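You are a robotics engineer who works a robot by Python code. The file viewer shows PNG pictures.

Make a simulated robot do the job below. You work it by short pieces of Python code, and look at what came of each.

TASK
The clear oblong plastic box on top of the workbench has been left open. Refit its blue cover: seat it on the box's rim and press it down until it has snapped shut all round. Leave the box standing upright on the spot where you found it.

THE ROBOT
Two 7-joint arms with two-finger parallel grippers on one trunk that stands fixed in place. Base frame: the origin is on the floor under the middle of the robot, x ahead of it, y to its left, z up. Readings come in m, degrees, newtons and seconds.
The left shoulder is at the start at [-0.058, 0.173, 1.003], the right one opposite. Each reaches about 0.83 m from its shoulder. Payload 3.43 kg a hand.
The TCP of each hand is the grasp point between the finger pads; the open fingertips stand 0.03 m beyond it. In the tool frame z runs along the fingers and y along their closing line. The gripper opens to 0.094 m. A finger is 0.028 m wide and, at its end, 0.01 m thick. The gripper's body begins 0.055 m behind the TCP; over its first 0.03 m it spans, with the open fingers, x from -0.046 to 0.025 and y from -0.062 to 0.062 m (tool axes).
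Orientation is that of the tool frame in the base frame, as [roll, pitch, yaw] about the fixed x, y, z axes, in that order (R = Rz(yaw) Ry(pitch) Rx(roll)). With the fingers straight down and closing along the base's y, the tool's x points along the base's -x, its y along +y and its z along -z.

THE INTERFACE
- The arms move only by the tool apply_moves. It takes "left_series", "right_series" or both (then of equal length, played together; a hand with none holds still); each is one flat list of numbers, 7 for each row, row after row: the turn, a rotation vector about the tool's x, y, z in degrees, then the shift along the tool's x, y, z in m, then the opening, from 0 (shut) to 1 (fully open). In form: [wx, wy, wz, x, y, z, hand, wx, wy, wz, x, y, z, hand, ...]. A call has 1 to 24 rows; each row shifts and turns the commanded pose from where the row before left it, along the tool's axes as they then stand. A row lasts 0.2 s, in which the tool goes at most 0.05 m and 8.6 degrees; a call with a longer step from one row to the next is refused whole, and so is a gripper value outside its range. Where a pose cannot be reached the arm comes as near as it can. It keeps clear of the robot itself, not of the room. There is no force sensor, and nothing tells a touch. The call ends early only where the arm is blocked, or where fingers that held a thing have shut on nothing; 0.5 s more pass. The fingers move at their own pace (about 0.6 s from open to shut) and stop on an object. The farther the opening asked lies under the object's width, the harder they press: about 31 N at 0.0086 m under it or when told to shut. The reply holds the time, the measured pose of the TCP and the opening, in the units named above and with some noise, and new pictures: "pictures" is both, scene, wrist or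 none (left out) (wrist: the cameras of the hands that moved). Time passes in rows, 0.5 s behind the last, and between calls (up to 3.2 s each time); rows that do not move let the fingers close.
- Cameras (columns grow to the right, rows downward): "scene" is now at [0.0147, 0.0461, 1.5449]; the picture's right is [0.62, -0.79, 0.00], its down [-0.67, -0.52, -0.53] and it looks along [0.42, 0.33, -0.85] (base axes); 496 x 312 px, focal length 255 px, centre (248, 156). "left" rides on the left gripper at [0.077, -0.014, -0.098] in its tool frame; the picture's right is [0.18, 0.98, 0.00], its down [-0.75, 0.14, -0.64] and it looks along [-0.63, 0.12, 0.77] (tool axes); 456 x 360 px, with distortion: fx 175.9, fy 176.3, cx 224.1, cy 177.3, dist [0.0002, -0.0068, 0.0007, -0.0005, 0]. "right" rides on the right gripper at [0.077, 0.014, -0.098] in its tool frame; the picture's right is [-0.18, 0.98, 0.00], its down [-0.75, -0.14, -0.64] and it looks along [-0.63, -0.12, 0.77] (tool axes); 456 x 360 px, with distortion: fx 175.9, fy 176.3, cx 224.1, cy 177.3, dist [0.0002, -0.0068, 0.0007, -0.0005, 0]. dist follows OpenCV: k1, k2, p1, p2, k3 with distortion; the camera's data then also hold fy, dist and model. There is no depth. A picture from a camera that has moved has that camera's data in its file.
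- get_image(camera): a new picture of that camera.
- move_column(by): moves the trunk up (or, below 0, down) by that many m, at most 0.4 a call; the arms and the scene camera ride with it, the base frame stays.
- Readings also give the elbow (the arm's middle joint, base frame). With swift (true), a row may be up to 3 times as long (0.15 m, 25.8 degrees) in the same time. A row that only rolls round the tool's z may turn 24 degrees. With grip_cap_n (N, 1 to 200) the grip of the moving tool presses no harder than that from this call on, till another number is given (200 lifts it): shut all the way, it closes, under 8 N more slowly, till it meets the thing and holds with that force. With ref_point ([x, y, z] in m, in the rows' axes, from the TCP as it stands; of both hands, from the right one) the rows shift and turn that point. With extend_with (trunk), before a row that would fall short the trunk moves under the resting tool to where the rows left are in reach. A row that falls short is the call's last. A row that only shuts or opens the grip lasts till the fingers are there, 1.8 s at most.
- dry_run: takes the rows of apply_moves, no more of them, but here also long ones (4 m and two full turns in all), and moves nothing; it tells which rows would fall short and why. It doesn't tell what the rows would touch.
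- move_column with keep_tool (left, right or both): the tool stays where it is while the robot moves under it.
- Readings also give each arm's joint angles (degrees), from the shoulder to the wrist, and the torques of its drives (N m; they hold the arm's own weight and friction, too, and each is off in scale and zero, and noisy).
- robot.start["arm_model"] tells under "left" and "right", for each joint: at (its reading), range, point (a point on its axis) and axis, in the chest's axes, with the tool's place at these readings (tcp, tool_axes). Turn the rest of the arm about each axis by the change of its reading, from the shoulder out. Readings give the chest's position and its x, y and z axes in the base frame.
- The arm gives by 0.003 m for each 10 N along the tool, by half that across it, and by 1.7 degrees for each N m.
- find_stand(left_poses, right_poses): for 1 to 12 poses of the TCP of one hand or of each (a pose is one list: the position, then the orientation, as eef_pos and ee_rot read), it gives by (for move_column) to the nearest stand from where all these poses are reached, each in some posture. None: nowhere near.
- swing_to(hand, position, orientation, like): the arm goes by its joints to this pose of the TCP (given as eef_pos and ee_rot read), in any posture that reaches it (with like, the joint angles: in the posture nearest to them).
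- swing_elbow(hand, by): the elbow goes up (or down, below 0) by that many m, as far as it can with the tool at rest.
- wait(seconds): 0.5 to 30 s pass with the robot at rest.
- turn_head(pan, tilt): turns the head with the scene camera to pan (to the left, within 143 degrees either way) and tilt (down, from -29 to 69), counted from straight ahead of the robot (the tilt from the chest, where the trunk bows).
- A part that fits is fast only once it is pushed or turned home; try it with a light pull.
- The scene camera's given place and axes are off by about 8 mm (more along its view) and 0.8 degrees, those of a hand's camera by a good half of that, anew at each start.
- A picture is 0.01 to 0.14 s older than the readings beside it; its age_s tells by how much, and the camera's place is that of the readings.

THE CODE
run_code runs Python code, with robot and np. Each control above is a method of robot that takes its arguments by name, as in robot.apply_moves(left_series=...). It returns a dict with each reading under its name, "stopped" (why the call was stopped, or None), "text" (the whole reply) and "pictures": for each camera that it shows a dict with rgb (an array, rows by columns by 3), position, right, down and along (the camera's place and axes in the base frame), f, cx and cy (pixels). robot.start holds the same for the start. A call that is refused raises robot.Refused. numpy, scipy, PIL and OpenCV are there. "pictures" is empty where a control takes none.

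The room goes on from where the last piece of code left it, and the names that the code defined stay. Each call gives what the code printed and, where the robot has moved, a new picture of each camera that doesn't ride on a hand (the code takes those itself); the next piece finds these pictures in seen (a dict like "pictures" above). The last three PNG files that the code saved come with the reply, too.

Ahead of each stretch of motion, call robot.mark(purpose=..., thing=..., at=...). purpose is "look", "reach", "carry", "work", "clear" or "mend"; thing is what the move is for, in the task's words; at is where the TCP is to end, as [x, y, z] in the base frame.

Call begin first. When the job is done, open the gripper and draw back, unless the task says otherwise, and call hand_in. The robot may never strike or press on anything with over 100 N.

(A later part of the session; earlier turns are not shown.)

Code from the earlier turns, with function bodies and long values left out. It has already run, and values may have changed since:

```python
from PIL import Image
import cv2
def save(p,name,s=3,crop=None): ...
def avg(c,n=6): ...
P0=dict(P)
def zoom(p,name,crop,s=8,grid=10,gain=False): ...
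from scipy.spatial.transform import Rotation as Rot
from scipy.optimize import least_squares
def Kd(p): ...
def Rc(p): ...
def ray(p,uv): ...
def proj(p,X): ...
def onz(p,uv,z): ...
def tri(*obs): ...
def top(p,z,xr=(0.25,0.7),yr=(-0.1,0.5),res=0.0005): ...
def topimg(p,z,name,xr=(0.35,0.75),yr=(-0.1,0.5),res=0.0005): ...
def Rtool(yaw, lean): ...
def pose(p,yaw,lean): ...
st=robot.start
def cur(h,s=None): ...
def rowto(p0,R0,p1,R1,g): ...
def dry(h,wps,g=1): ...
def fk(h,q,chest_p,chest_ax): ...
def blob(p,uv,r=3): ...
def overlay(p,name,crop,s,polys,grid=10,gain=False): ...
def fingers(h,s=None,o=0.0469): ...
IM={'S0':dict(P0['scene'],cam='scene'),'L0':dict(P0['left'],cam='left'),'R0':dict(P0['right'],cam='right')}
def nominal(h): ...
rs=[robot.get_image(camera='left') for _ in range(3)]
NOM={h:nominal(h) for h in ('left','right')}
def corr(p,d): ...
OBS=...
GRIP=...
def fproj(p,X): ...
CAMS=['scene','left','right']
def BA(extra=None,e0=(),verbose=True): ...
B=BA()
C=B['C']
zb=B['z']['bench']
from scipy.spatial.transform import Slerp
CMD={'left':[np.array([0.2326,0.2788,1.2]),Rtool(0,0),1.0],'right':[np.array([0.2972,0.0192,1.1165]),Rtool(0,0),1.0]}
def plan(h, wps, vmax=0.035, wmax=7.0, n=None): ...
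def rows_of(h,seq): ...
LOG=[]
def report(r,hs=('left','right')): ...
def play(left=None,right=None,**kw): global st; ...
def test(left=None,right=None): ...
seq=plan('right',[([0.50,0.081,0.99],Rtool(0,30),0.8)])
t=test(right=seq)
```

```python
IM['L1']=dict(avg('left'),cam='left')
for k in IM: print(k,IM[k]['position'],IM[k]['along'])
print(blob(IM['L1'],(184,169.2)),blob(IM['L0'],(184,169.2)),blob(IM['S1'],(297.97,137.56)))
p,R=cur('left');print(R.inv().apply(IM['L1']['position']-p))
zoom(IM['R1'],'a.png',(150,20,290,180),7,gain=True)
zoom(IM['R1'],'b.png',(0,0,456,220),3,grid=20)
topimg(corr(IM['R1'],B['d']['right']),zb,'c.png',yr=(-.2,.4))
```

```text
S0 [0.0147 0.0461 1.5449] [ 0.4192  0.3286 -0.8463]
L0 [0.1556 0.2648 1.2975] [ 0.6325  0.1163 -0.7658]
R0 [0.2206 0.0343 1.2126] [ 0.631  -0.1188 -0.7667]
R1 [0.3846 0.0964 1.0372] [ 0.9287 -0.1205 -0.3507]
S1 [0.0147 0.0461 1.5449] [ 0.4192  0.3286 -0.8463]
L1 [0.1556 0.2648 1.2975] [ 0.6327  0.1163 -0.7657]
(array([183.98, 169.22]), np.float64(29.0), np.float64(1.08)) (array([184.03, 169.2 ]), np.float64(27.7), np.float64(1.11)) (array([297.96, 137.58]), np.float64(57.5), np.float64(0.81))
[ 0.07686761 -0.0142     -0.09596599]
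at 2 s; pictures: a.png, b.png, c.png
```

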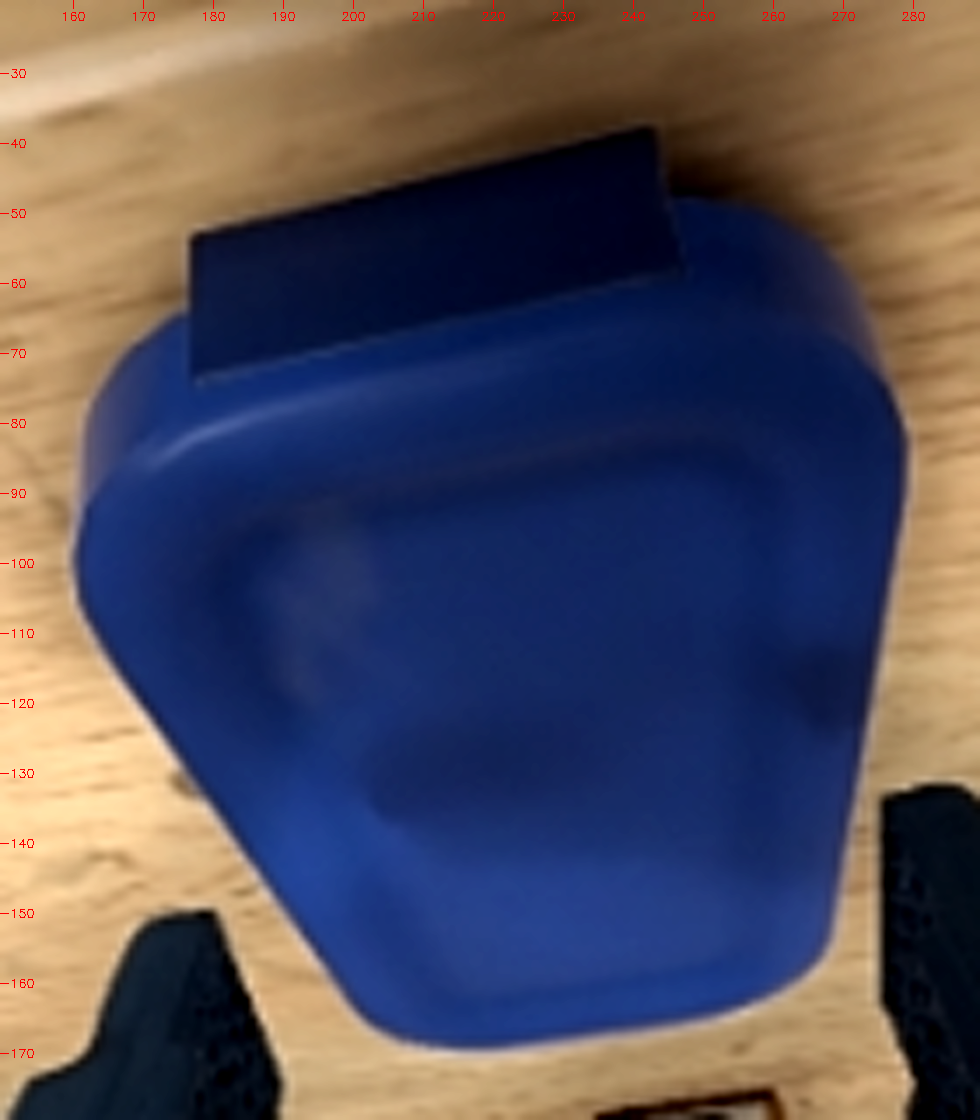

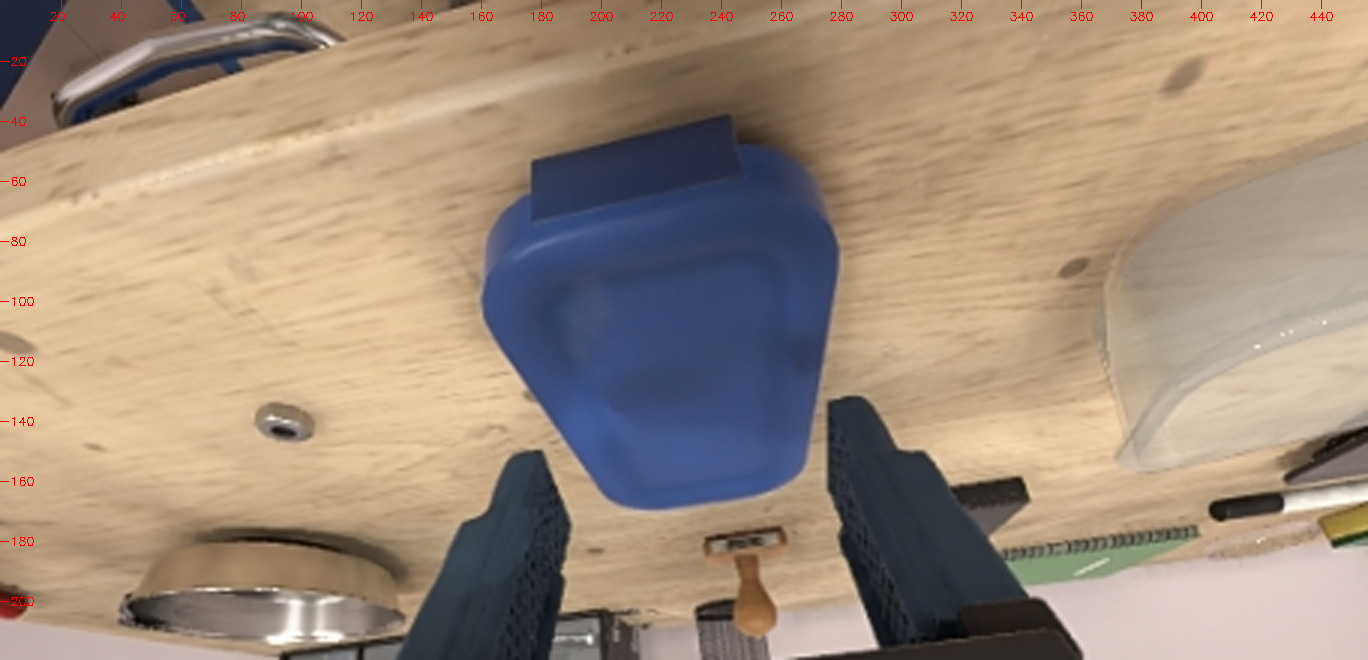

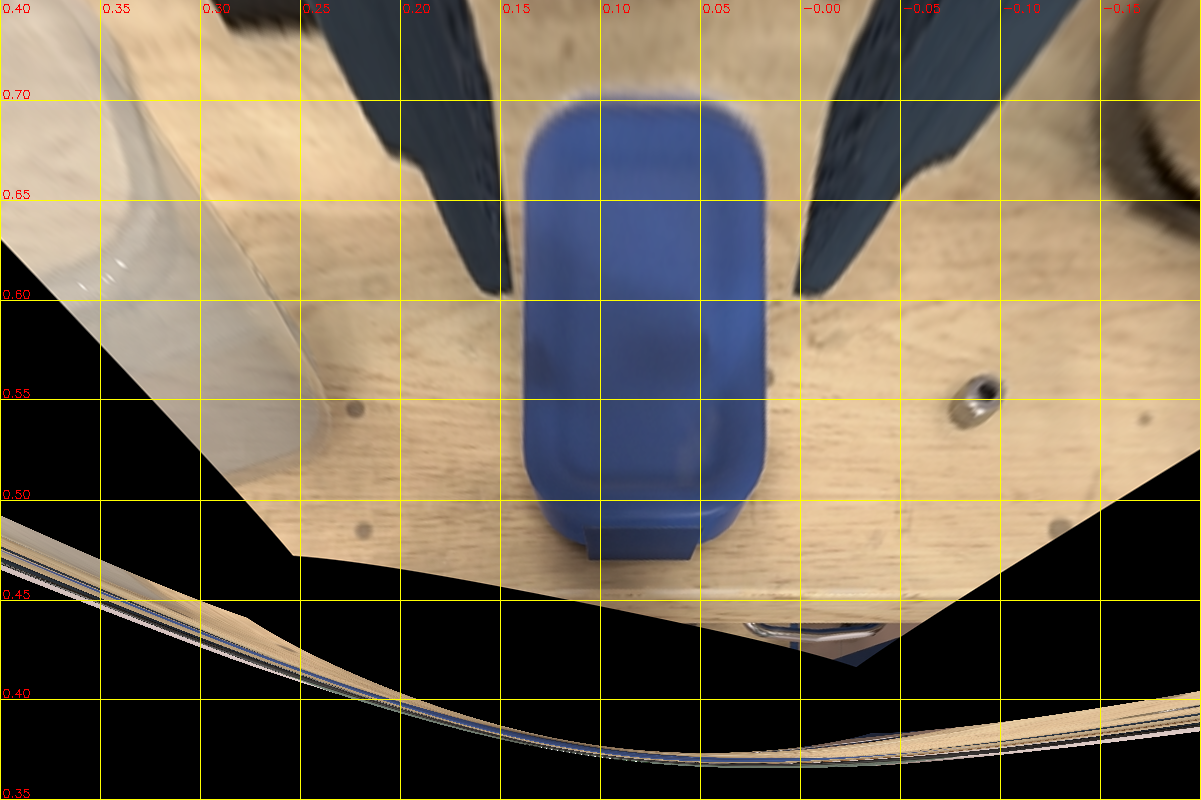

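```python
def blob2(p,uv,r):
    g=np.asarray(p['rgb'],float)[...,0]; x0,y0=np.round(uv).astype(int)
    ys,xs=np.mgrid[max(y0-r,0):y0+r+1,max(x0-r,0):x0+r+1]; v=g[ys,xs]; bg=np.percentile(v,70); w=np.clip((bg-v)/(bg-v.min())-.35,0,.4)
    return (round((w*xs).sum()/w.sum(),2),round((w*ys).sum()/w.sum(),2))
OBS['k1'][1]['R1']=blob2(IM['R1'],(394,25),11);OBS['k2'][1]['R1']=blob2(IM['R1'],(357.3,88.8),8)
OBS['k7']=('bench',{'R1':blob2(IM['R1'],(31,148.3),5),'S0':tuple(blob(IM['S0'],(430.4,197.3))[0])})
OBS['k8']=('bench',{'R1':blob2(IM['R1'],(198,183),5),'S0':blob2(IM['S1'],(403.4,121),4)})
OBS['cnut']=(None,{'R1':(94,142.8),'R0':(204.3,200.8),'L0':(77.8,171.7)})
OBS['cta']=(None,{'R1':(176.6,52.9),'R0':(254.9,169.8)});OBS['ctb']=(None,{'R1':(243.1,37.3),'R0':(277.4,166.5)})
OBS['ctc']=(None,{'R1':(176.7,74.2),'R0':(256.2,174.6)});OBS['ctd']=(None,{'R1':(247.3,58),'R0':(279.2,171.8)})
print({k:OBS[k] for k in ('k1','k2','k7','k8')})
XTRA={k:IM.pop(k) for k in ('S1','L1')}
from scipy import ndimage as ndi
def blue_edge(p,seed,keep=lambda u,v:True,step=3):
    a=np.asarray(p['rgb'],float); m=((a[...,2]-a[...,0])>0)&(a[...,2]>1.15*a[...,1])
    lab,_=ndi.label(m); m=ndi.binary_fill_holes(lab==lab[seed[1],seed[0]])
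    c=max(cv2.findContours(m.astype(np.uint8),cv2.RETR_EXTERNAL,cv2.CHAIN_APPROX_NONE)[0],key=len)[:,0].astype(float)
    cs=ndi.gaussian_filter1d(c,2,axis=0,mode='wrap'); t=np.roll(cs,-1,0)-np.roll(cs,1,0); nn=np.stack([-t[:,1],t[:,0]],1); nn/=np.linalg.norm(nn,axis=1)[:,None]+1e-9
    out=[]; s=np.arange(-2.5,4.01,.1)
    for q,n in list(zip(cs,nn))[::step]:
        pts=q+s[:,None]*n; pr=np.stack([ndi.map_coordinates(a[...,i],[pts[:,1],pts[:,0]],order=1,mode='nearest') for i in range(3)],1)
        if pr[-1,0]<110 or pr[-1,0]<pr[-1,2]+5: continue
        y=pr@[.3,.59,.11]; j=np.argmax(y>(y[0]+y[-1])/2); e=pts[j]-.05*n
        if keep(*e): out.append(e)
    return np.array(out)
LE={'R1':blue_edge(IM['R1'],(220,110),lambda u,v:not(172<u<249 and v<70) and not(168<u<183 and 125<v<140),5),'R0':blue_edge(IM['R0'],(270,195),lambda u,v:not(253<u<281 and v<176) and v<214,3),
'S0':np.vstack([blue_edge(IM['S0'],(340,135),lambda u,v:v<156 and u<367),blue_edge(XTRA['S1'],(348,152),lambda u,v:v>155 and u>346)]),'L0':blue_edge(IM['L0'],(149,198),lambda u,v:v>188 and u>144,3)}
print({k:len(v) for k,v in LE.items()})
def rr(Lx,W,r,z,n=10):
    out=[]
    for i,(sx,sy) in enumerate(((1,1),(-1,1),(-1,-1),(1,-1))):
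        a=np.linspace(0,np.pi/2,n)+i*np.pi/2
        out.append(np.stack([sx*(Lx/2-r)+r*np.cos(a),sy*(W/2-r)+r*np.sin(a),np.full(n,z)],1))
    o=np.vstack(out); return np.vstack([o,o[:1]])
def lidpts(Lx,W,r,H,re=0.003):
    return np.vstack([rr(Lx,W,r,0)]+[rr(Lx-2*re*(1-np.cos(a)),W-2*re*(1-np.cos(a)),r-re*(1-np.cos(a)),H-re+re*np.sin(a)) for a in np.radians([0,30,60,90])])
def place(X,x,y,z,yaw):
    c,s=np.cos(yaw),np.sin(yaw); return X@np.array([[c,s,0],[-s,c,0],[0,0,1]])+[x,y,z]
def hulld(uv,pts):
    i=cv2.convexHull(uv.astype(np.float32),returnPoints=False).ravel(); h=uv[i]; e=np.roll(h,-1,0)-h
    l=np.linalg.norm(e,axis=1); ok=l>1e-2; h=h[ok]; e=e[ok]/l[ok,None]
    n=np.stack([e[:,1],-e[:,0]],1)
    if ((h.mean(0)-h)*n).sum()>0: n=-n
    return (pts@n.T-(h*n).sum(1)).max(1)
def ex_lid(ex,C,zb):
    X=place(lidpts(*ex[3:7]),ex[0],ex[1],zb,ex[2])
    return np.concatenate([hulld(fproj(C[k],X),LE[k])/.6 for k in LE])
import inspect
B=BA(ex_lid,[.558,.081,0,.17,.099,.025,.02]);C=B['C'];zb=B['z']['bench'];ex=B['ex']
print({k:((v[:3]*1e3).round(1),np.degrees(v[3:]).round(2)) for k,v in B['e'].items()})
print({k:B['X'][k].round(4) for k in ('cta','ctb','ctc','ctd','cnut','k1','k2')})
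polys=[(place(rr(ex[3],ex[4],ex[5],z),ex[0],ex[1],zb,ex[2]),(255,255,0)) for z in (0,ex[6]-.003)]
overlay(C['R1'],'a.png',(150,20,290,180),6,polys)
zoom(IM['R1'],'b.png',(340,20,456,180),7,gain=True);
```

```text
{'k1': ('bench', {'S0': (297.97, 137.56), 'L0': (184.03, 169.2), 'R1': (np.float64(393.82), np.float64(25.51))}), 'k2': ('bench', {'S0': (306.72, 124.95), 'L0': (184.9, 184.6), 'R1': (np.float64(359.11), np.float64(89.8))}), 'k7': ('bench', {'R1': (np.float64(31.01), np.float64(148.64)), 'S0': (np.float64(430.49), np.float64(197.49))}), 'k8': ('bench', {'R1': (np.float64(197.96), np.float64(183.26)), 'S0': (np.float64(403.63), np.float64(121.09))})}
{'R1': 49, 'R0': 27, 'S0': 24, 'L0': 24}
rms 56.34783128975463 max 297.83249040092915 {'bench': np.float64(0.9015315882451648), 'shelf': np.float64(0.30871406943105173), 'floor': 0} sd 0.002 g [ 0.0135 -0.0131  0.0285  0.0236 -0.0628  0.039   0.0214]
scene [-6.9  1.6 28.6] [-0.06  0.97 -0.83] sd [3.1 2.5 3.7] [0.2  0.24 0.19]
left [ 3.2 -3.3  4.8] [-1.1  -0.21  0.24] sd [0.5 1.  1. ] [0.2  0.21 0.13]
right [-4.8 -4.   0.8] [-0.35  0.34 -0.08] sd [0.4 1.  1. ] [0.19 0.16 0.12]
extra [0.5584 0.0815 0.0142 0.1686 0.0997 0.0287 0.0205] 
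sd [0.0022 0.001  0.005  0.0023 0.0008 0.0017 0.0009]
{'S0': (array([-0.1,  0. ,  0.1]), array([-0.  ,  0.02, -0.02])), 'L0': (array([-1.9, -0.9, -5.4]), array([-0.04, -0.53,  0.04])), 'R0': (array([0.7, 0.7, 0.2]), array([-0.09, -0.12,  0.03])), 'R1': (array([ 0.9, -0.8,  1. ]), array([ 0.05,  0.05, -0.2 ]))}
{'cta': array([0.4711, 0.0557, 0.8949]), 'ctb': array([0.4702, 0.1061, 0.8961]), 'ctc': array([0.4722, 0.0554, 0.9153]), 'ctd': array([0.4804, 0.1077, 0.9038]), 'cnut': array([ 0.5446, -0.0821,  0.9036]), 'k1': array([0.4799, 0.2115, 0.9016]), 'k2': array([0.5397, 0.2184, 0.9016])}
at 2 s; pictures: a.png, b.png
```

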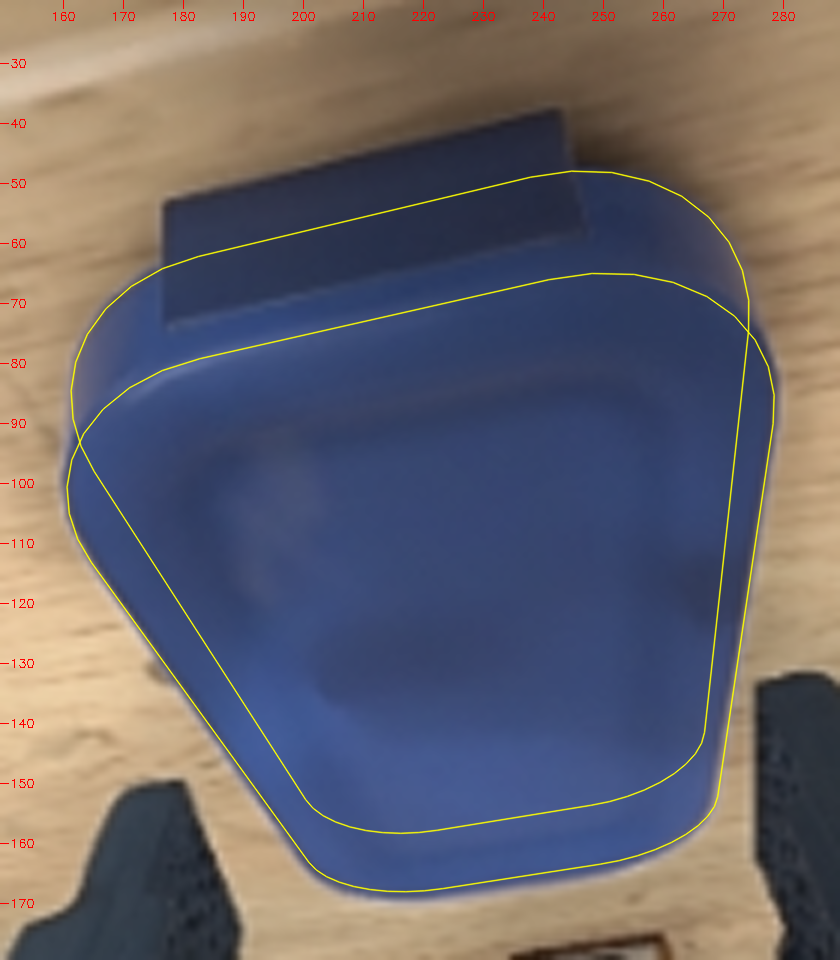

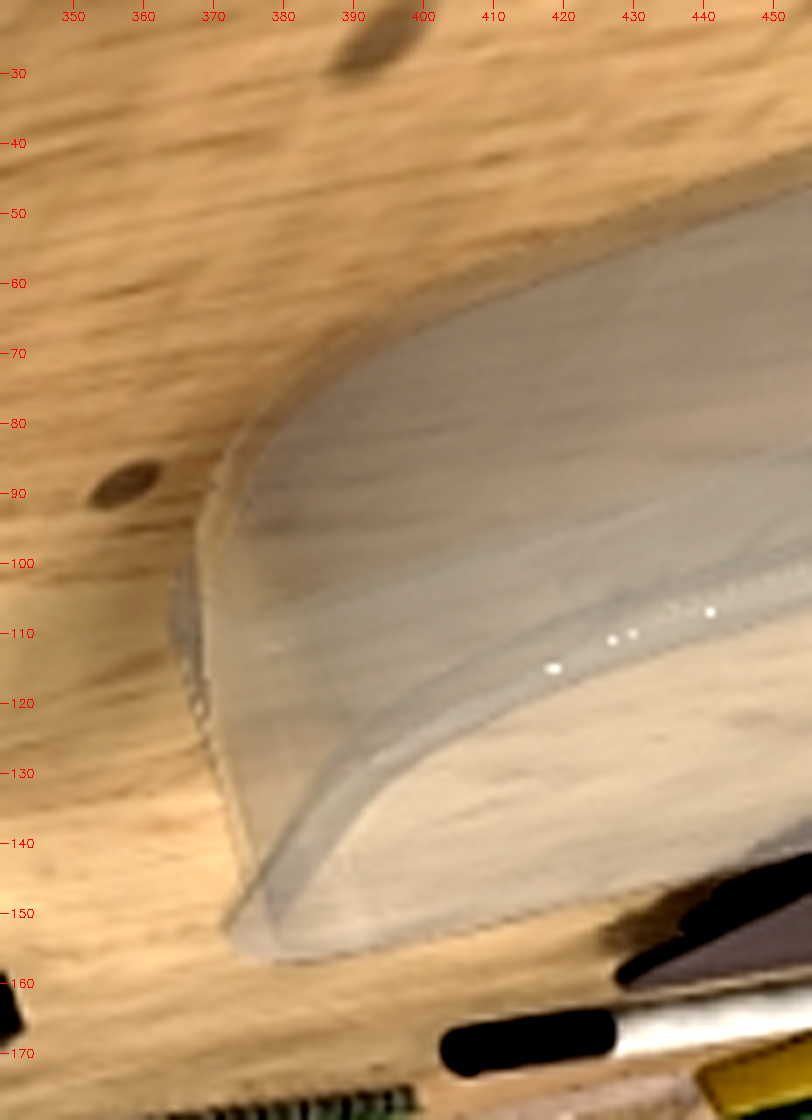

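```python
OBS['k2'][1]['R1']=(357.4,88.6)
def BA(extra=None,e0=(),verbose=True,sp=.0012,sr=.12):
    names=list(OBS); ims=list(IM)
    z0={'bench':.9,'shelf':.25,'floor':0}
    pts=[]
    for n in names:
        pl,o=OBS[n]; k=list(o)[0]
        pts+=list(onz(IM[k],o[k],z0[pl])) if pl in z0 else list(tri(*[(IM[k],o[k]) for k in o])[0])
    x0=np.r_[np.zeros(18),np.zeros(6*len(ims)),.9,.25,[.0135,-.0135,.029,.02,-.063,.04,.022],e0,pts]
    def unpack(x):
        d={c:x[6*i:6*i+6] for i,c in enumerate(CAMS)}; i=18
        e=x[i:i+6*len(ims)].reshape(-1,6); i+=6*len(ims)
        z={'bench':x[i],'shelf':x[i+1],'floor':0}; g=x[i+2:i+9]; i+=9
        ex=x[i:i+len(e0)]; X=x[i+len(e0):].reshape(-1,3).copy()
        for j,n in enumerate(names):
            if OBS[n][0] in z: X[j,2]=z[OBS[n][0]]
        C={k:corr(IM[k],d[IM[k]['cam']]+e[j]) for j,k in enumerate(ims)}
        return d,e,z,g,ex,X,C
    idx={k:[j for j,n in enumerate(names) if k in OBS[n][1]] for k in ims}
    uv={k:np.array([OBS[names[j]][1][k] for j in idx[k]]) for k in ims}
    sg={k:np.array([.8 if names[j][0] in 'cf' else .35 for j in idx[k]])[:,None] for k in ims}
    def res(x):
        d,e,z,g,ex,X,C=unpack(x); r=[]
        r+=[d['scene']/np.r_[.005,.005,.01,[np.radians(.6)]*3]]+[d[h]/np.r_[.003,.003,.005,[np.radians(.35)]*3] for h in ('left','right')]
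        r.append((e/np.r_[[sp]*3,[np.radians(sr)]*3]).ravel())
        for k in ims:
            if len(idx[k]): r.append(((fproj(C[k],X[idx[k]])-uv[k])/sg[k]).ravel())
        r.append((x-x0)[-3*len(names):]*.1)
        r.append((g[:3]-[.0135,-.0135,.0295])/.0007)
        for h in GRIP:
            c=corr(NOM[h],d[h]);Q=[];O=[];W=[]
            for k,o in GRIP[h].items():
                s=1 if k[-1]=='+' else -1
                Q.append({'t1':[g[0],s*.0469,g[2]],'t2':[g[1],s*.0469,g[2]],'a':[g[3],s*g[5],g[4]],'b':[g[3],s*g[6],g[4]]}[k[:-1]]);O.append(o);W.append([.5,1.2] if k[0]=='t' else [.5,.5])
            r.append(((fproj(c,np.array(Q))-O)/W).ravel())
        if extra: r.append(extra(ex,C,z['bench']))
        return np.concatenate(r)
    s=least_squares(res,x0,x_scale='jac',max_nfev=15)
    s=least_squares(res,s.x,loss='soft_l1',f_scale=2,x_scale='jac',max_nfev=25)
    d,e,z,g,ex,X,C=unpack(s.x)
    sd=np.sqrt(np.diag(np.linalg.pinv(s.jac.T@s.jac))); i=18+6*len(ims)
    if verbose:
        print('rms',np.sqrt(np.mean(s.fun**2)),'max',abs(s.fun).max(),z,'sd',sd[i].round(4),'g',g.round(4))
        for j,c in enumerate(CAMS): print(c,(d[c][:3]*1e3).round(1),np.degrees(d[c][3:]).round(2),'sd',(sd[6*j:6*j+3]*1e3).round(1),np.degrees(sd[6*j+3:6*j+6]).round(2))
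        for j,k in enumerate(ims):
            er=np.linalg.norm(fproj(C[k],X[idx[k]])-uv[k],axis=1) if len(idx[k]) else np.zeros(0)
            print(k,(Rc(IM[k])@e[j,:3]*1e3).round(1),np.degrees(Rc(IM[k])@e[j,3:]).round(2),[(names[idx[k][m]],round(float(er[m]),1)) for m in np.where(er>1)[0]])
        if len(e0): print('extra',ex.round(4),'\nsd',sd[i+9:i+9+len(e0)].round(4))
    return dict(d=d,z=z,ex=ex,X=dict(zip(names,X)),C=C,e=dict(zip(ims,e)),s=s)
np.set_printoptions(suppress=True,linewidth=160)
RO={'S0':[(259.5,100.7),(261.4,93.9),(264.5,89.2),(268.9,87.6),(277,88.9),(285.7,91.2),(297,93.6),(307,96),(312,99.5),(313,103.9),(311.4,110.7)],
'R0':[(427.8,168.2),(429.3,172.5),(427,182),(422,192.8),(414.5,197),(396.2,201.8),(380.3,205.8)],
'R1':[(371.5,152.4),(373.8,155.8),(380.9,157.4),(396.6,154.5),(416.6,149.8),(439.5,144)],
'L0':[(181.4,197.6),(184.5,207),(192,211.6),(212,210.7),(232,208.9),(238.2,206.4),(240,200.7),(238.2,190.7)]}
RN={'S0':[(264.5,107),(279.5,111),(297.9,116)],'R0':[(361.2,186.5),(392.3,176.3),(416.2,168.3)],'R1':[(418.6,115),(427,110.9),(441,106.9),(393,129.5)],'L0':[(189.5,190.7),(209.5,189.1),(229.5,187)]}
def ex_box(b,C,zb):
    # x,y,yaw,L,W,r,H
    X=place(np.vstack([rr(b[3],b[4],b[5],b[6]-.001),rr(b[3]-.002,b[4]-.002,b[5]-.001,b[6]),rr(b[3],b[4],b[5],b[6]-.003)]),b[0],b[1],zb,b[2])
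    Y=place(rr(b[3]-.003,b[4]-.003,b[5]-.0015,b[6]-.0003),b[0],b[1],zb,b[2])
    return np.concatenate([hulld(fproj(C[k],X),np.array(RO[k]))/.7 for k in RO]+[hulld(fproj(C[k],Y),np.array(RN[k]))/.7 for k in RN])
ex_all=lambda ex,C,zb:np.r_[ex_lid(ex[:7],C,zb),ex_box(ex[7:14],C,zb)]
B=BA(ex_all,[.558,.081,0,.169,.0997,.028,.02, .53,.30,np.radians(108),.163,.094,.025,.06]);C=B['C'];zb=B['z']['bench'];ex=B['ex']
print({k:B['X'][k].round(4) for k in ('cta','ctb','ctc','ctd','cnut','k1','k2')})
print([onz(C['R1'],u,zb).round(4) for u in ((32,64.5),(122,40.5),(205,17))])
def boxpolys(b,zb): return [(place(rr(b[3],b[4],b[5],b[6]-.001),b[0],b[1],zb,b[2]),(255,0,0))]
overlay(C['R1'],'a.png',(340,20,456,180),5,boxpolys(ex[7:],zb))
overlay(C['S0'],'b.png',(250,75,325,135),10,boxpolys(ex[7:],zb))
overlay(C['R0'],'c.png',(340,145,440,215),8,boxpolys(ex[7:],zb));
```

```text
rms 9.700391619045629 max 61.700023035365874 {'bench': np.float64(0.9048953040061744), 'shelf': np.float64(0.32317202701554093), 'floor': 0} sd 0.0023 g [ 0.013  -0.0134  0.0297  0.0252 -0.064   0.036   0.0197]
scene [ 9.6 -0.6 46.2] [-0.14 -0.54 -0.39] sd [3.  3.  5.1] [0.25 0.26 0.27]
left [ 3.4 -1.1  7.1] [-0.27 -0.09  0.33] sd [0.6 0.9 0.8] [0.24 0.2  0.15]
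right [-7.4 -0.9  3. ] [ 1.37  1.86 -0.39] sd [0.5 1.  0.8] [0.38 0.24 0.17]
S0 [0.4 0.4 0.1] [-0.11 -0.07 -0.07] [('k6', 1.2), ('f3', 1.3), ('k7', 5.7), ('k8', 4.7)]
L0 [ 4.6  1.5 -2.8] [ 0.23 -0.1  -0.22] [('k2', 1.3), ('c2', 1.9), ('f1', 1.9), ('f3', 1.8), ('cnut', 5.2)]
R0 [-1.1 -8.8  0.4] [-0.01 -0.87 -0.9 ] [('k6', 5.8), ('f1', 1.6), ('cnut', 3.6), ('ctb', 3.2), ('ctc', 1.8), ('ctd', 2.1)]
R1 [1.5 2.  0.9] [0.57 0.31 1.29] [('k7', 1.0), ('k8', 1.2), ('cnut', 1.5)]
extra [ 0.6052  0.389   1.4476  0.7307  0.1069  0.0004 -0.0344  0.5223  0.2985  1.859   0.154   0.0769  0.0787  0.0572] 
sd [0.004  0.0031 0.006  0.0075 0.004  0.0046 0.0051 0.0028 0.0019 0.0145 0.002  0.0116 0.0057 0.0013]
{'cta': array([0.4889, 0.0547, 0.8672]), 'ctb': array([0.5042, 0.1194, 0.8375]), 'ctc': array([0.4914, 0.0537, 0.8908]), 'ctd': array([0.5303, 0.125 , 0.8325]), 'cnut': array([ 0.5701, -0.092 ,  0.8825]), 'k1': array([0.4734, 0.2168, 0.9049]), 'k2': array([0.5291, 0.2223, 0.9049])}
[array([ 0.4545, -0.0359,  0.9049]), array([0.4522, 0.0316, 0.9049]), array([0.4488, 0.0869, 0.9049])]
at 2 s; pictures: a.png, b.png, c.png
```

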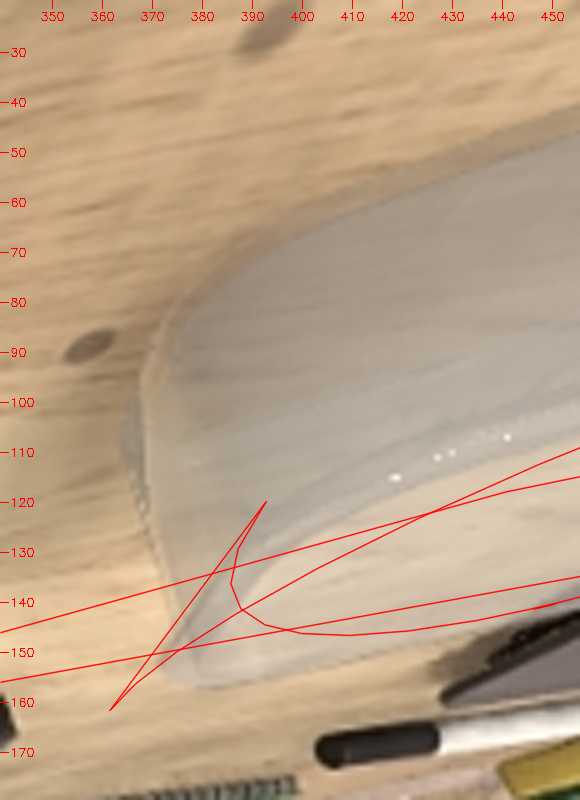

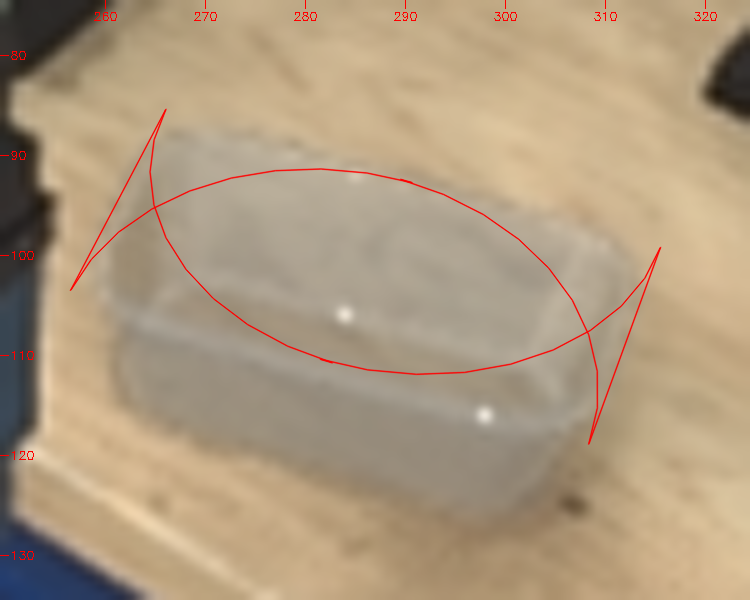

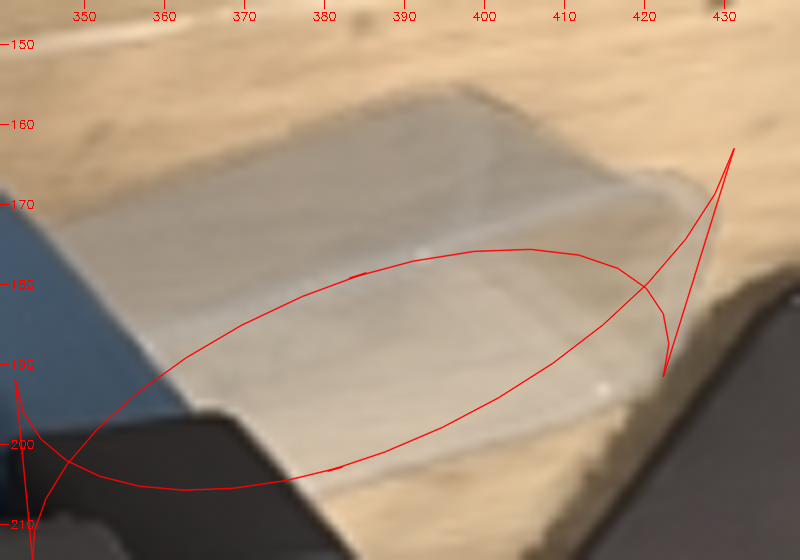

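```python
X=place(lidpts(.169,.0997,.028,.02),.558,.081,.9,0.01)
for k in LE:
    dd=hulld(fproj(IM[k],X),LE[k]); print(k,(abs(dd)>12).sum()); LE[k]=LE[k][abs(dd)<12]
for k in ('ctc','ctd'): OBS.pop(k)
B=BA(ex_all,[.558,.081,0,.169,.0997,.028,.02, .53,.30,np.radians(108),.163,.094,.025,.06]);C=B['C'];zb=B['z']['bench'];ex=B['ex']
print({k:B['X'][k].round(4) for k in ('cta','ctb','cnut','k1','k2')})
print([onz(C['R1'],u,zb).round(4) for u in ((32,64.5),(122,40.5),(205,17))])
overlay(C['R1'],'a.png',(340,20,456,180),5,boxpolys(ex[7:],zb))
overlay(C['S0'],'b.png',(250,75,325,135),10,boxpolys(ex[7:],zb))
overlay(C['R0'],'c.png',(340,145,440,215),8,boxpolys(ex[7:],zb));
```

```text
R1 0
R0 0
S0 0
L0 16
rms 0.6824781425577681 max 4.686173679890057 {'bench': np.float64(0.8976965778422744), 'shelf': np.float64(0.2357457733302014), 'floor': 0} sd 0.0019 g [ 0.0133 -0.0133  0.0288  0.0218 -0.0625  0.0393  0.0216]
scene [ 2.6  3.7 16. ] [ 0.05 -0.09 -0.57] sd [2.3 2.5 3.2] [0.2  0.19 0.2 ]
left [ 1.8 -1.6  5.7] [-0.43  0.52 -0.01] sd [0.4 0.8 0.8] [0.2  0.16 0.13]
right [-4.7 -2.6  1.4] [0.19 0.41 0.02] sd [0.3 0.8 0.8] [0.18 0.14 0.12]
S0 [ 0.  -0.2 -0.3] [-0.01 -0.01  0.02] []
L0 [1.4 0.6 0.6] [ 0.07 -0.05  0.01] []
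R0 [ 0.3 -0.4  0.8] [ 0.04 -0.02 -0.12] []
R1 [-1.7  0.  -1.2] [-0.02  0.03  0.12] []
extra [ 0.5546  0.0809 -0.0018  0.1624  0.0985  0.0261  0.0253  0.5341  0.3044  1.8604  0.1645  0.0918  0.0346  0.0581] 
sd [0.0021 0.001  0.0045 0.0023 0.0008 0.0018 0.0008 0.0021 0.0015 0.0183 0.002  0.0016 0.0026 0.001 ]
{'cta': array([0.4681, 0.0559, 0.8958]), 'ctb': array([0.4679, 0.1061, 0.896 ]), 'cnut': array([ 0.5399, -0.0785,  0.9041]), 'k1': array([0.4809, 0.2159, 0.8977]), 'k2': array([0.5405, 0.2205, 0.8977])}
[array([ 0.4504, -0.048 ,  0.8977]), array([0.4508, 0.0242, 0.8977]), array([0.4496, 0.0826, 0.8977])]
at 2 s; pictures: a.png, b.png, c.png
```

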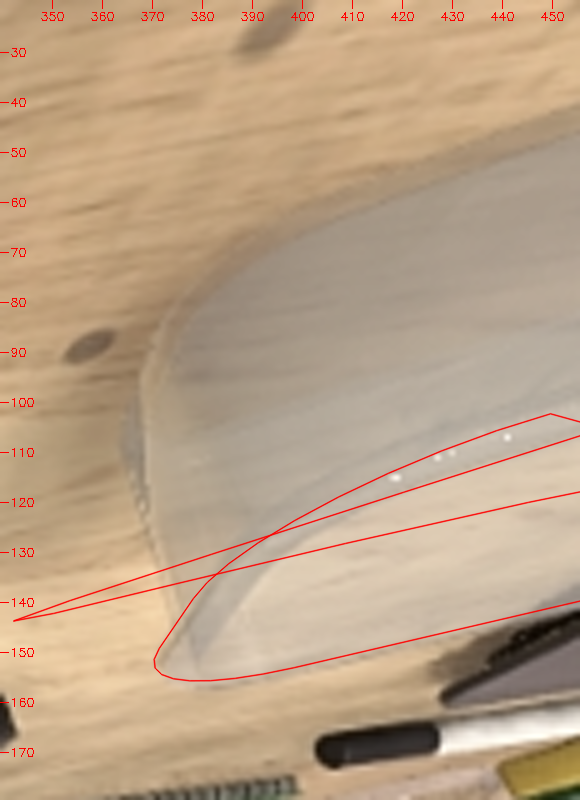

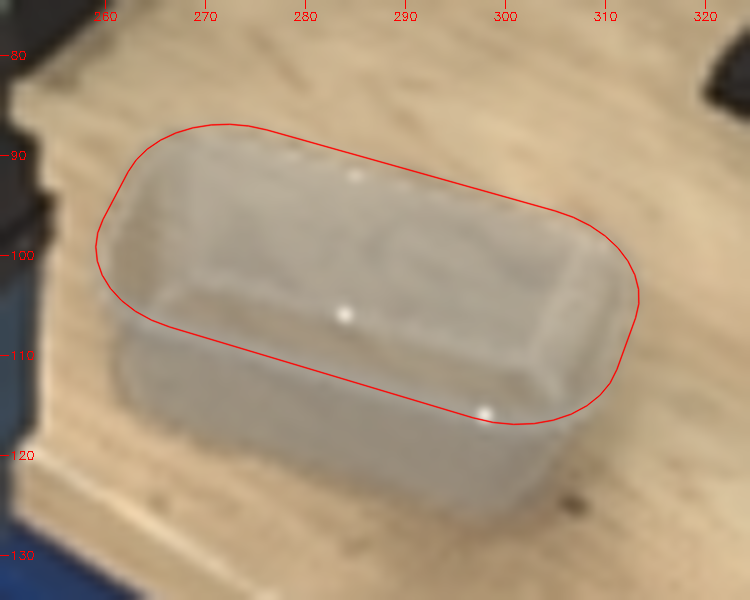

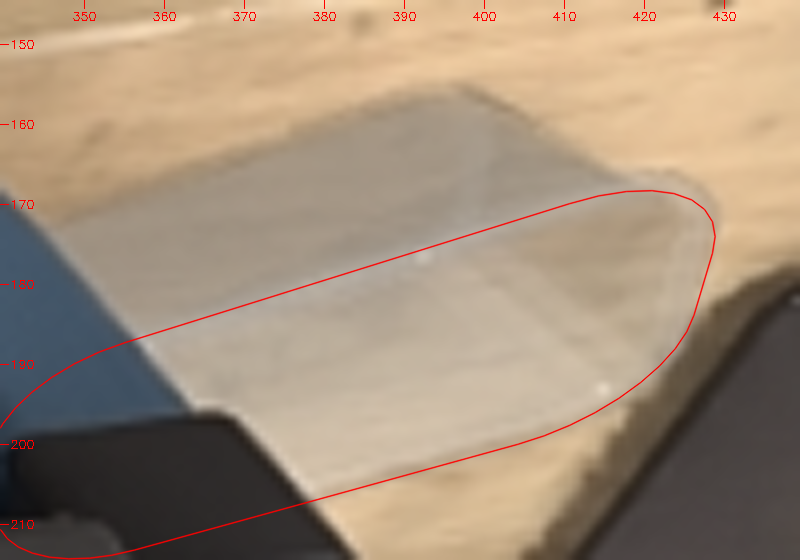

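```python
def fproj(p,X):
    X=np.atleast_2d(X); Y=(X-p['position'])@np.array([p['right'],p['down'],p['along']]).T
    zz=np.maximum(Y[:,2],1e-3);x=Y[:,0]/zz;y=Y[:,1]/zz
    if 'dist' in p:
        k1,k2,p1,p2,_=p['dist'];r2=np.minimum(x*x+y*y,3.2);k=1+k1*r2+k2*r2*r2
        x,y=x*k+2*p1*x*y+p2*(r2+2*x*x),y*k+p1*(r2+2*y*y)+2*p2*x*y
    return np.stack([p['f']*x+p['cx'],p.get('fy',p['f'])*y+p['cy']],1)
proj=lambda p,X:fproj(p,np.array(X,float))
def lidpts(Lx,W,r,H,re=0.003,z0=0):
    return np.vstack([rr(Lx,W,r,z0)]+[rr(Lx-2*re*(1-np.cos(a)),W-2*re*(1-np.cos(a)),r-re*(1-np.cos(a)),H-re+re*np.sin(a)) for a in np.radians([0,30,60,90])])
def ex_lid(ex,C,zb):
    X=place(lidpts(*ex[3:9]),ex[0],ex[1],zb,ex[2])
    return np.concatenate([hulld(fproj(C[k],X),LE[k])/.6 for k in LE]+[[(ex[7]-.003)/.002,ex[8]/.005]])
ex_all=lambda ex,C,zb:np.r_[ex_lid(ex[:9],C,zb),ex_box(ex[9:16],C,zb)]
B=BA(ex_all,[.558,.081,0,.169,.0997,.028,.02,.003,0, .53,.30,np.radians(108),.163,.094,.025,.06]);C=B['C'];zb=B['z']['bench'];ex=B['ex']
print({k:B['X'][k].round(4) for k in ('cta','ctb','cnut','k1','k2')})
X=place(lidpts(*ex[3:9]),ex[0],ex[1],zb,ex[2])
for k in LE: print(k,hulld(fproj(C[k],X),LE[k]).round(1))
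polys=[(place(rr(ex[3],ex[4],ex[5],z),ex[0],ex[1],zb,ex[2]),(255,255,0)) for z in (ex[8],ex[6]-ex[7])]+boxpolys(ex[9:],zb)
overlay(C['R1'],'a.png',(150,20,456,180),5,polys)
overlay(C['S0'],'b.png',(250,75,375,175),10,polys)
overlay(C['R0'],'c.png',(240,145,440,225),7,polys);
```

```text
rms 0.4399079525033243 max 3.2707044478649436 {'bench': np.float64(0.8975733378217362), 'shelf': np.float64(0.23891355094315997), 'floor': 0} sd 0.0019 g [ 0.0133 -0.0133  0.0289  0.0218 -0.0623  0.0394  0.0216]
scene [ 1.7  3.5 17.2] [ 0.01  0.05 -0.63] sd [2.3 2.4 3.1] [0.2  0.19 0.19]
left [ 1.8 -1.8  5.7] [-0.51  0.45 -0.02] sd [0.4 0.8 0.8] [0.2  0.16 0.12]
right [-4.5 -2.8  1.4] [0.1  0.31 0.02] sd [0.3 0.8 0.8] [0.18 0.14 0.12]
S0 [ 0.  -0.1 -0.3] [-0.01 -0.01  0.02] []
L0 [0.8 0.3 0.4] [ 0.   -0.06  0.  ] []
R0 [ 0.3 -0.1  0.8] [-0.03 -0.04 -0.01] []
R1 [-1.2 -0.1 -1. ] [0.02 0.04 0.01] []
extra [ 0.5521  0.0805 -0.003   0.1682  0.0974  0.0308  0.0257  0.0015  0.0079  0.5302  0.3019  1.8835  0.1612  0.0909  0.026   0.0604] 
sd [0.002  0.001  0.0044 0.0025 0.0008 0.0019 0.0011 0.0015 0.0014 0.002  0.0015 0.014  0.0014 0.0014 0.0024 0.0009]
{'cta': array([0.4683, 0.0557, 0.8964]), 'ctb': array([0.4687, 0.1058, 0.8959]), 'cnut': array([ 0.5397, -0.0788,  0.9046]), 'k1': array([0.482 , 0.2155, 0.8976]), 'k2': array([0.5416, 0.2199, 0.8976])}
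R1 [-0.1 -0.1  0.2 -0.3 -0.6  0.4  0.6  0.5  0.   0.  -0.2 -0.1 -0.1 -0.1 -0.3 -0.2 -0.  -0.  -0.2 -0.  -0.  -0.  -0.1  0.   0.2  0.  -0.   0.   0.  -0.1 -0.1
 -0.1 -0.  -0.2  0.1  0.   0.1  0.1  0.1  0.1  0.   0.2  0.3  0.6  0.7 -0.1 -0.9 -1.5  0.1]
R0 [-0.1  0.   0.1  0.1  0.2  0.3  0.   0.1 -0.3  0.3 -0.2 -0.  -0.3 -0.1 -0.2 -0.   0.1 -0.1 -0.2  0.1  0.1 -0.2  0.  -0.1  0.3  0.3  0. ]
S0 [ 0.  -0.1 -0.1 -0.  -0.1  0.1  0.2 -0.  -0.  -0.1  0.3  0.4 -0.1  0.1  0.2  0.2  0.2 -0.1 -0.  -0.2 -0.4 -0.   0.1 -0.1]
L0 [-0.2 -0.1  0.   0.  -0.3 -0.3 -0.1 -0.1]
at 2 s; pictures: a.png, b.png, c.png
```

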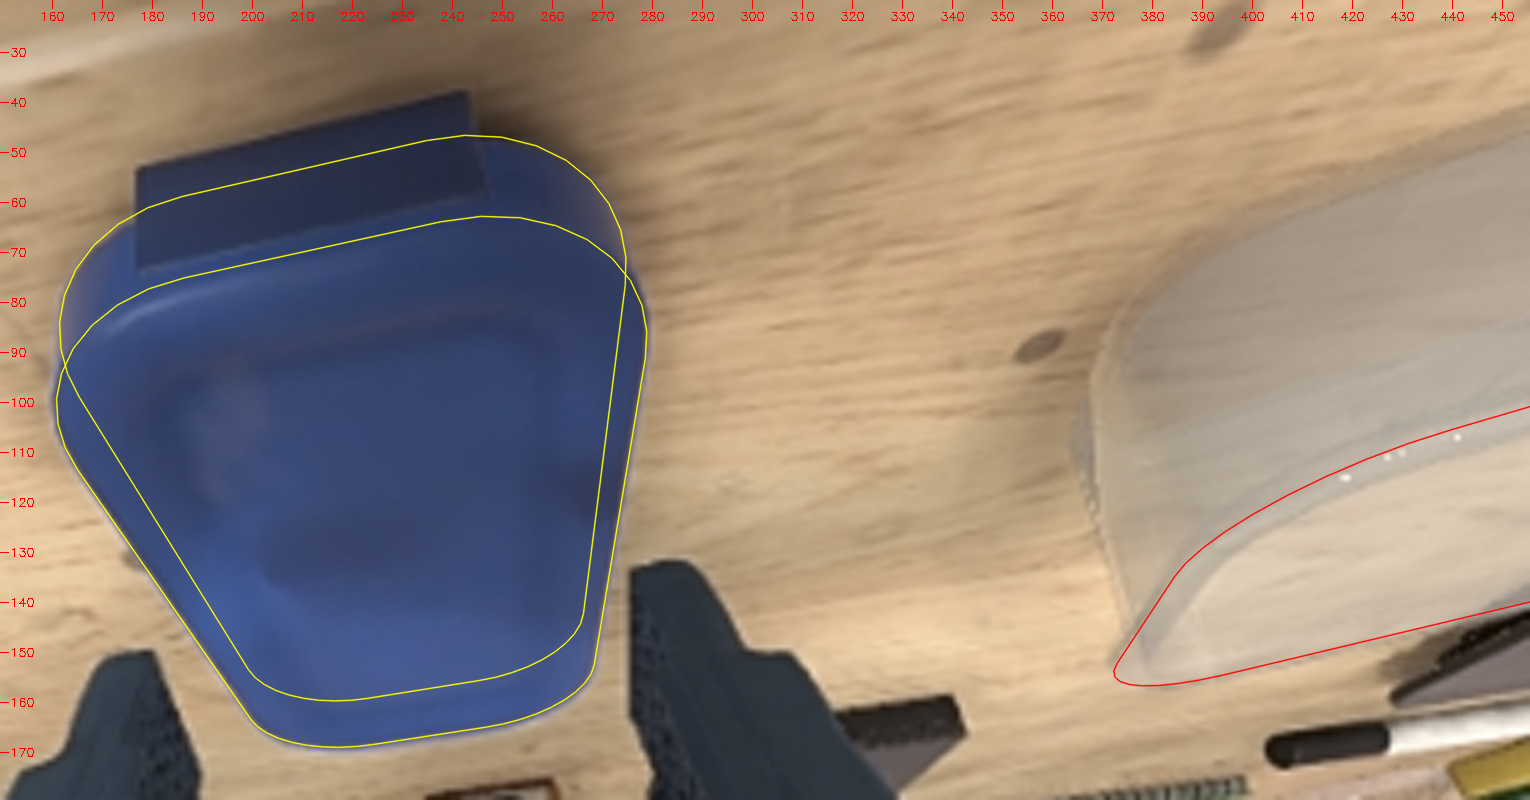

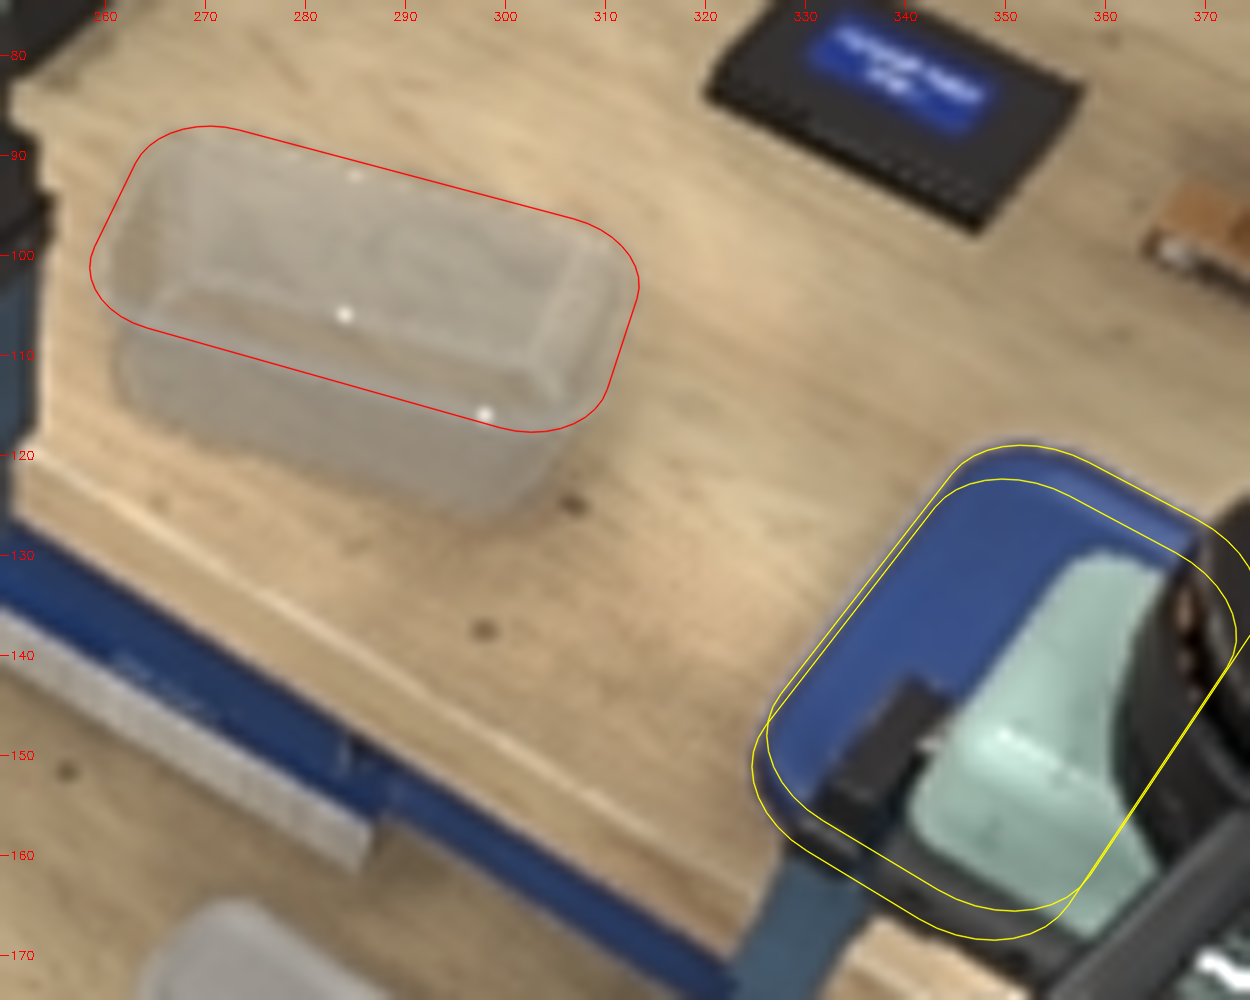

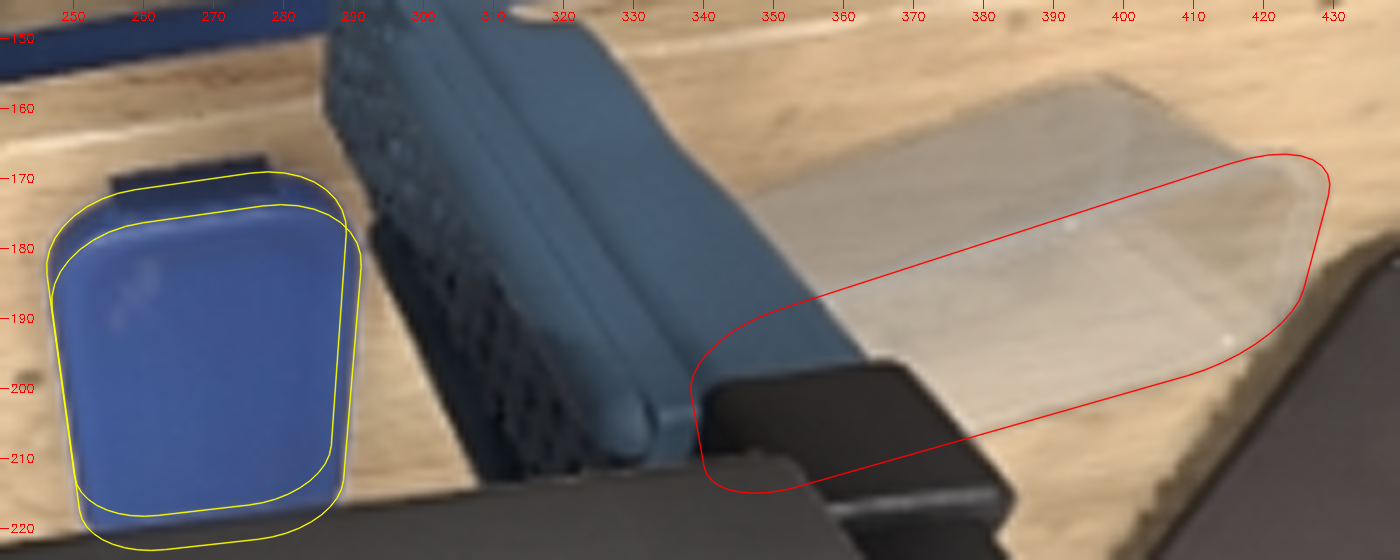

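```python
def zoomg(p,name,crop,s,gam=0.5,grid=5):
    q=dict(p,rgb=np.clip((np.asarray(p['rgb'],float)-15)*2.2,0,255)); return zoom(q,name,crop,s,grid)
a=zoomg(IM['R1'],'a.png',(155,45,195,105),16);b=zoomg(IM['R1'],'a.png',(235,30,285,90),16)
Image.fromarray(np.hstack([a,b])).save('a.png')
zoomg(XTRA['S1'],'b.png',(320,130,370,175),18)
for z in (0.8976,0.905,0.91,0.915,0.92):
    print(z,[onz(C['R1'],u,z)[:2].round(4) for u in ((176.6,52.9),(243.1,37.3),(176.7,74.2),(247.3,58))])
```

```text
0.8976 [array([0.4675, 0.0561]), array([0.4676, 0.1057]), array([0.4838, 0.0491]), array([0.4835, 0.108 ])]
0.905 [array([0.4629, 0.058 ]), array([0.463 , 0.1049]), array([0.4783, 0.0515]), array([0.478 , 0.1072])]
0.91 [array([0.4597, 0.0594]), array([0.4598, 0.1044]), array([0.4746, 0.0531]), array([0.4743, 0.1066])]
0.915 [array([0.4566, 0.0607]), array([0.4567, 0.1039]), array([0.4709, 0.0547]), array([0.4706, 0.106 ])]
0.92 [array([0.4535, 0.062 ]), array([0.4536, 0.1034]), array([0.4671, 0.0563]), array([0.4668, 0.1054])]
at 2 s; pictures: a.png, b.png
```

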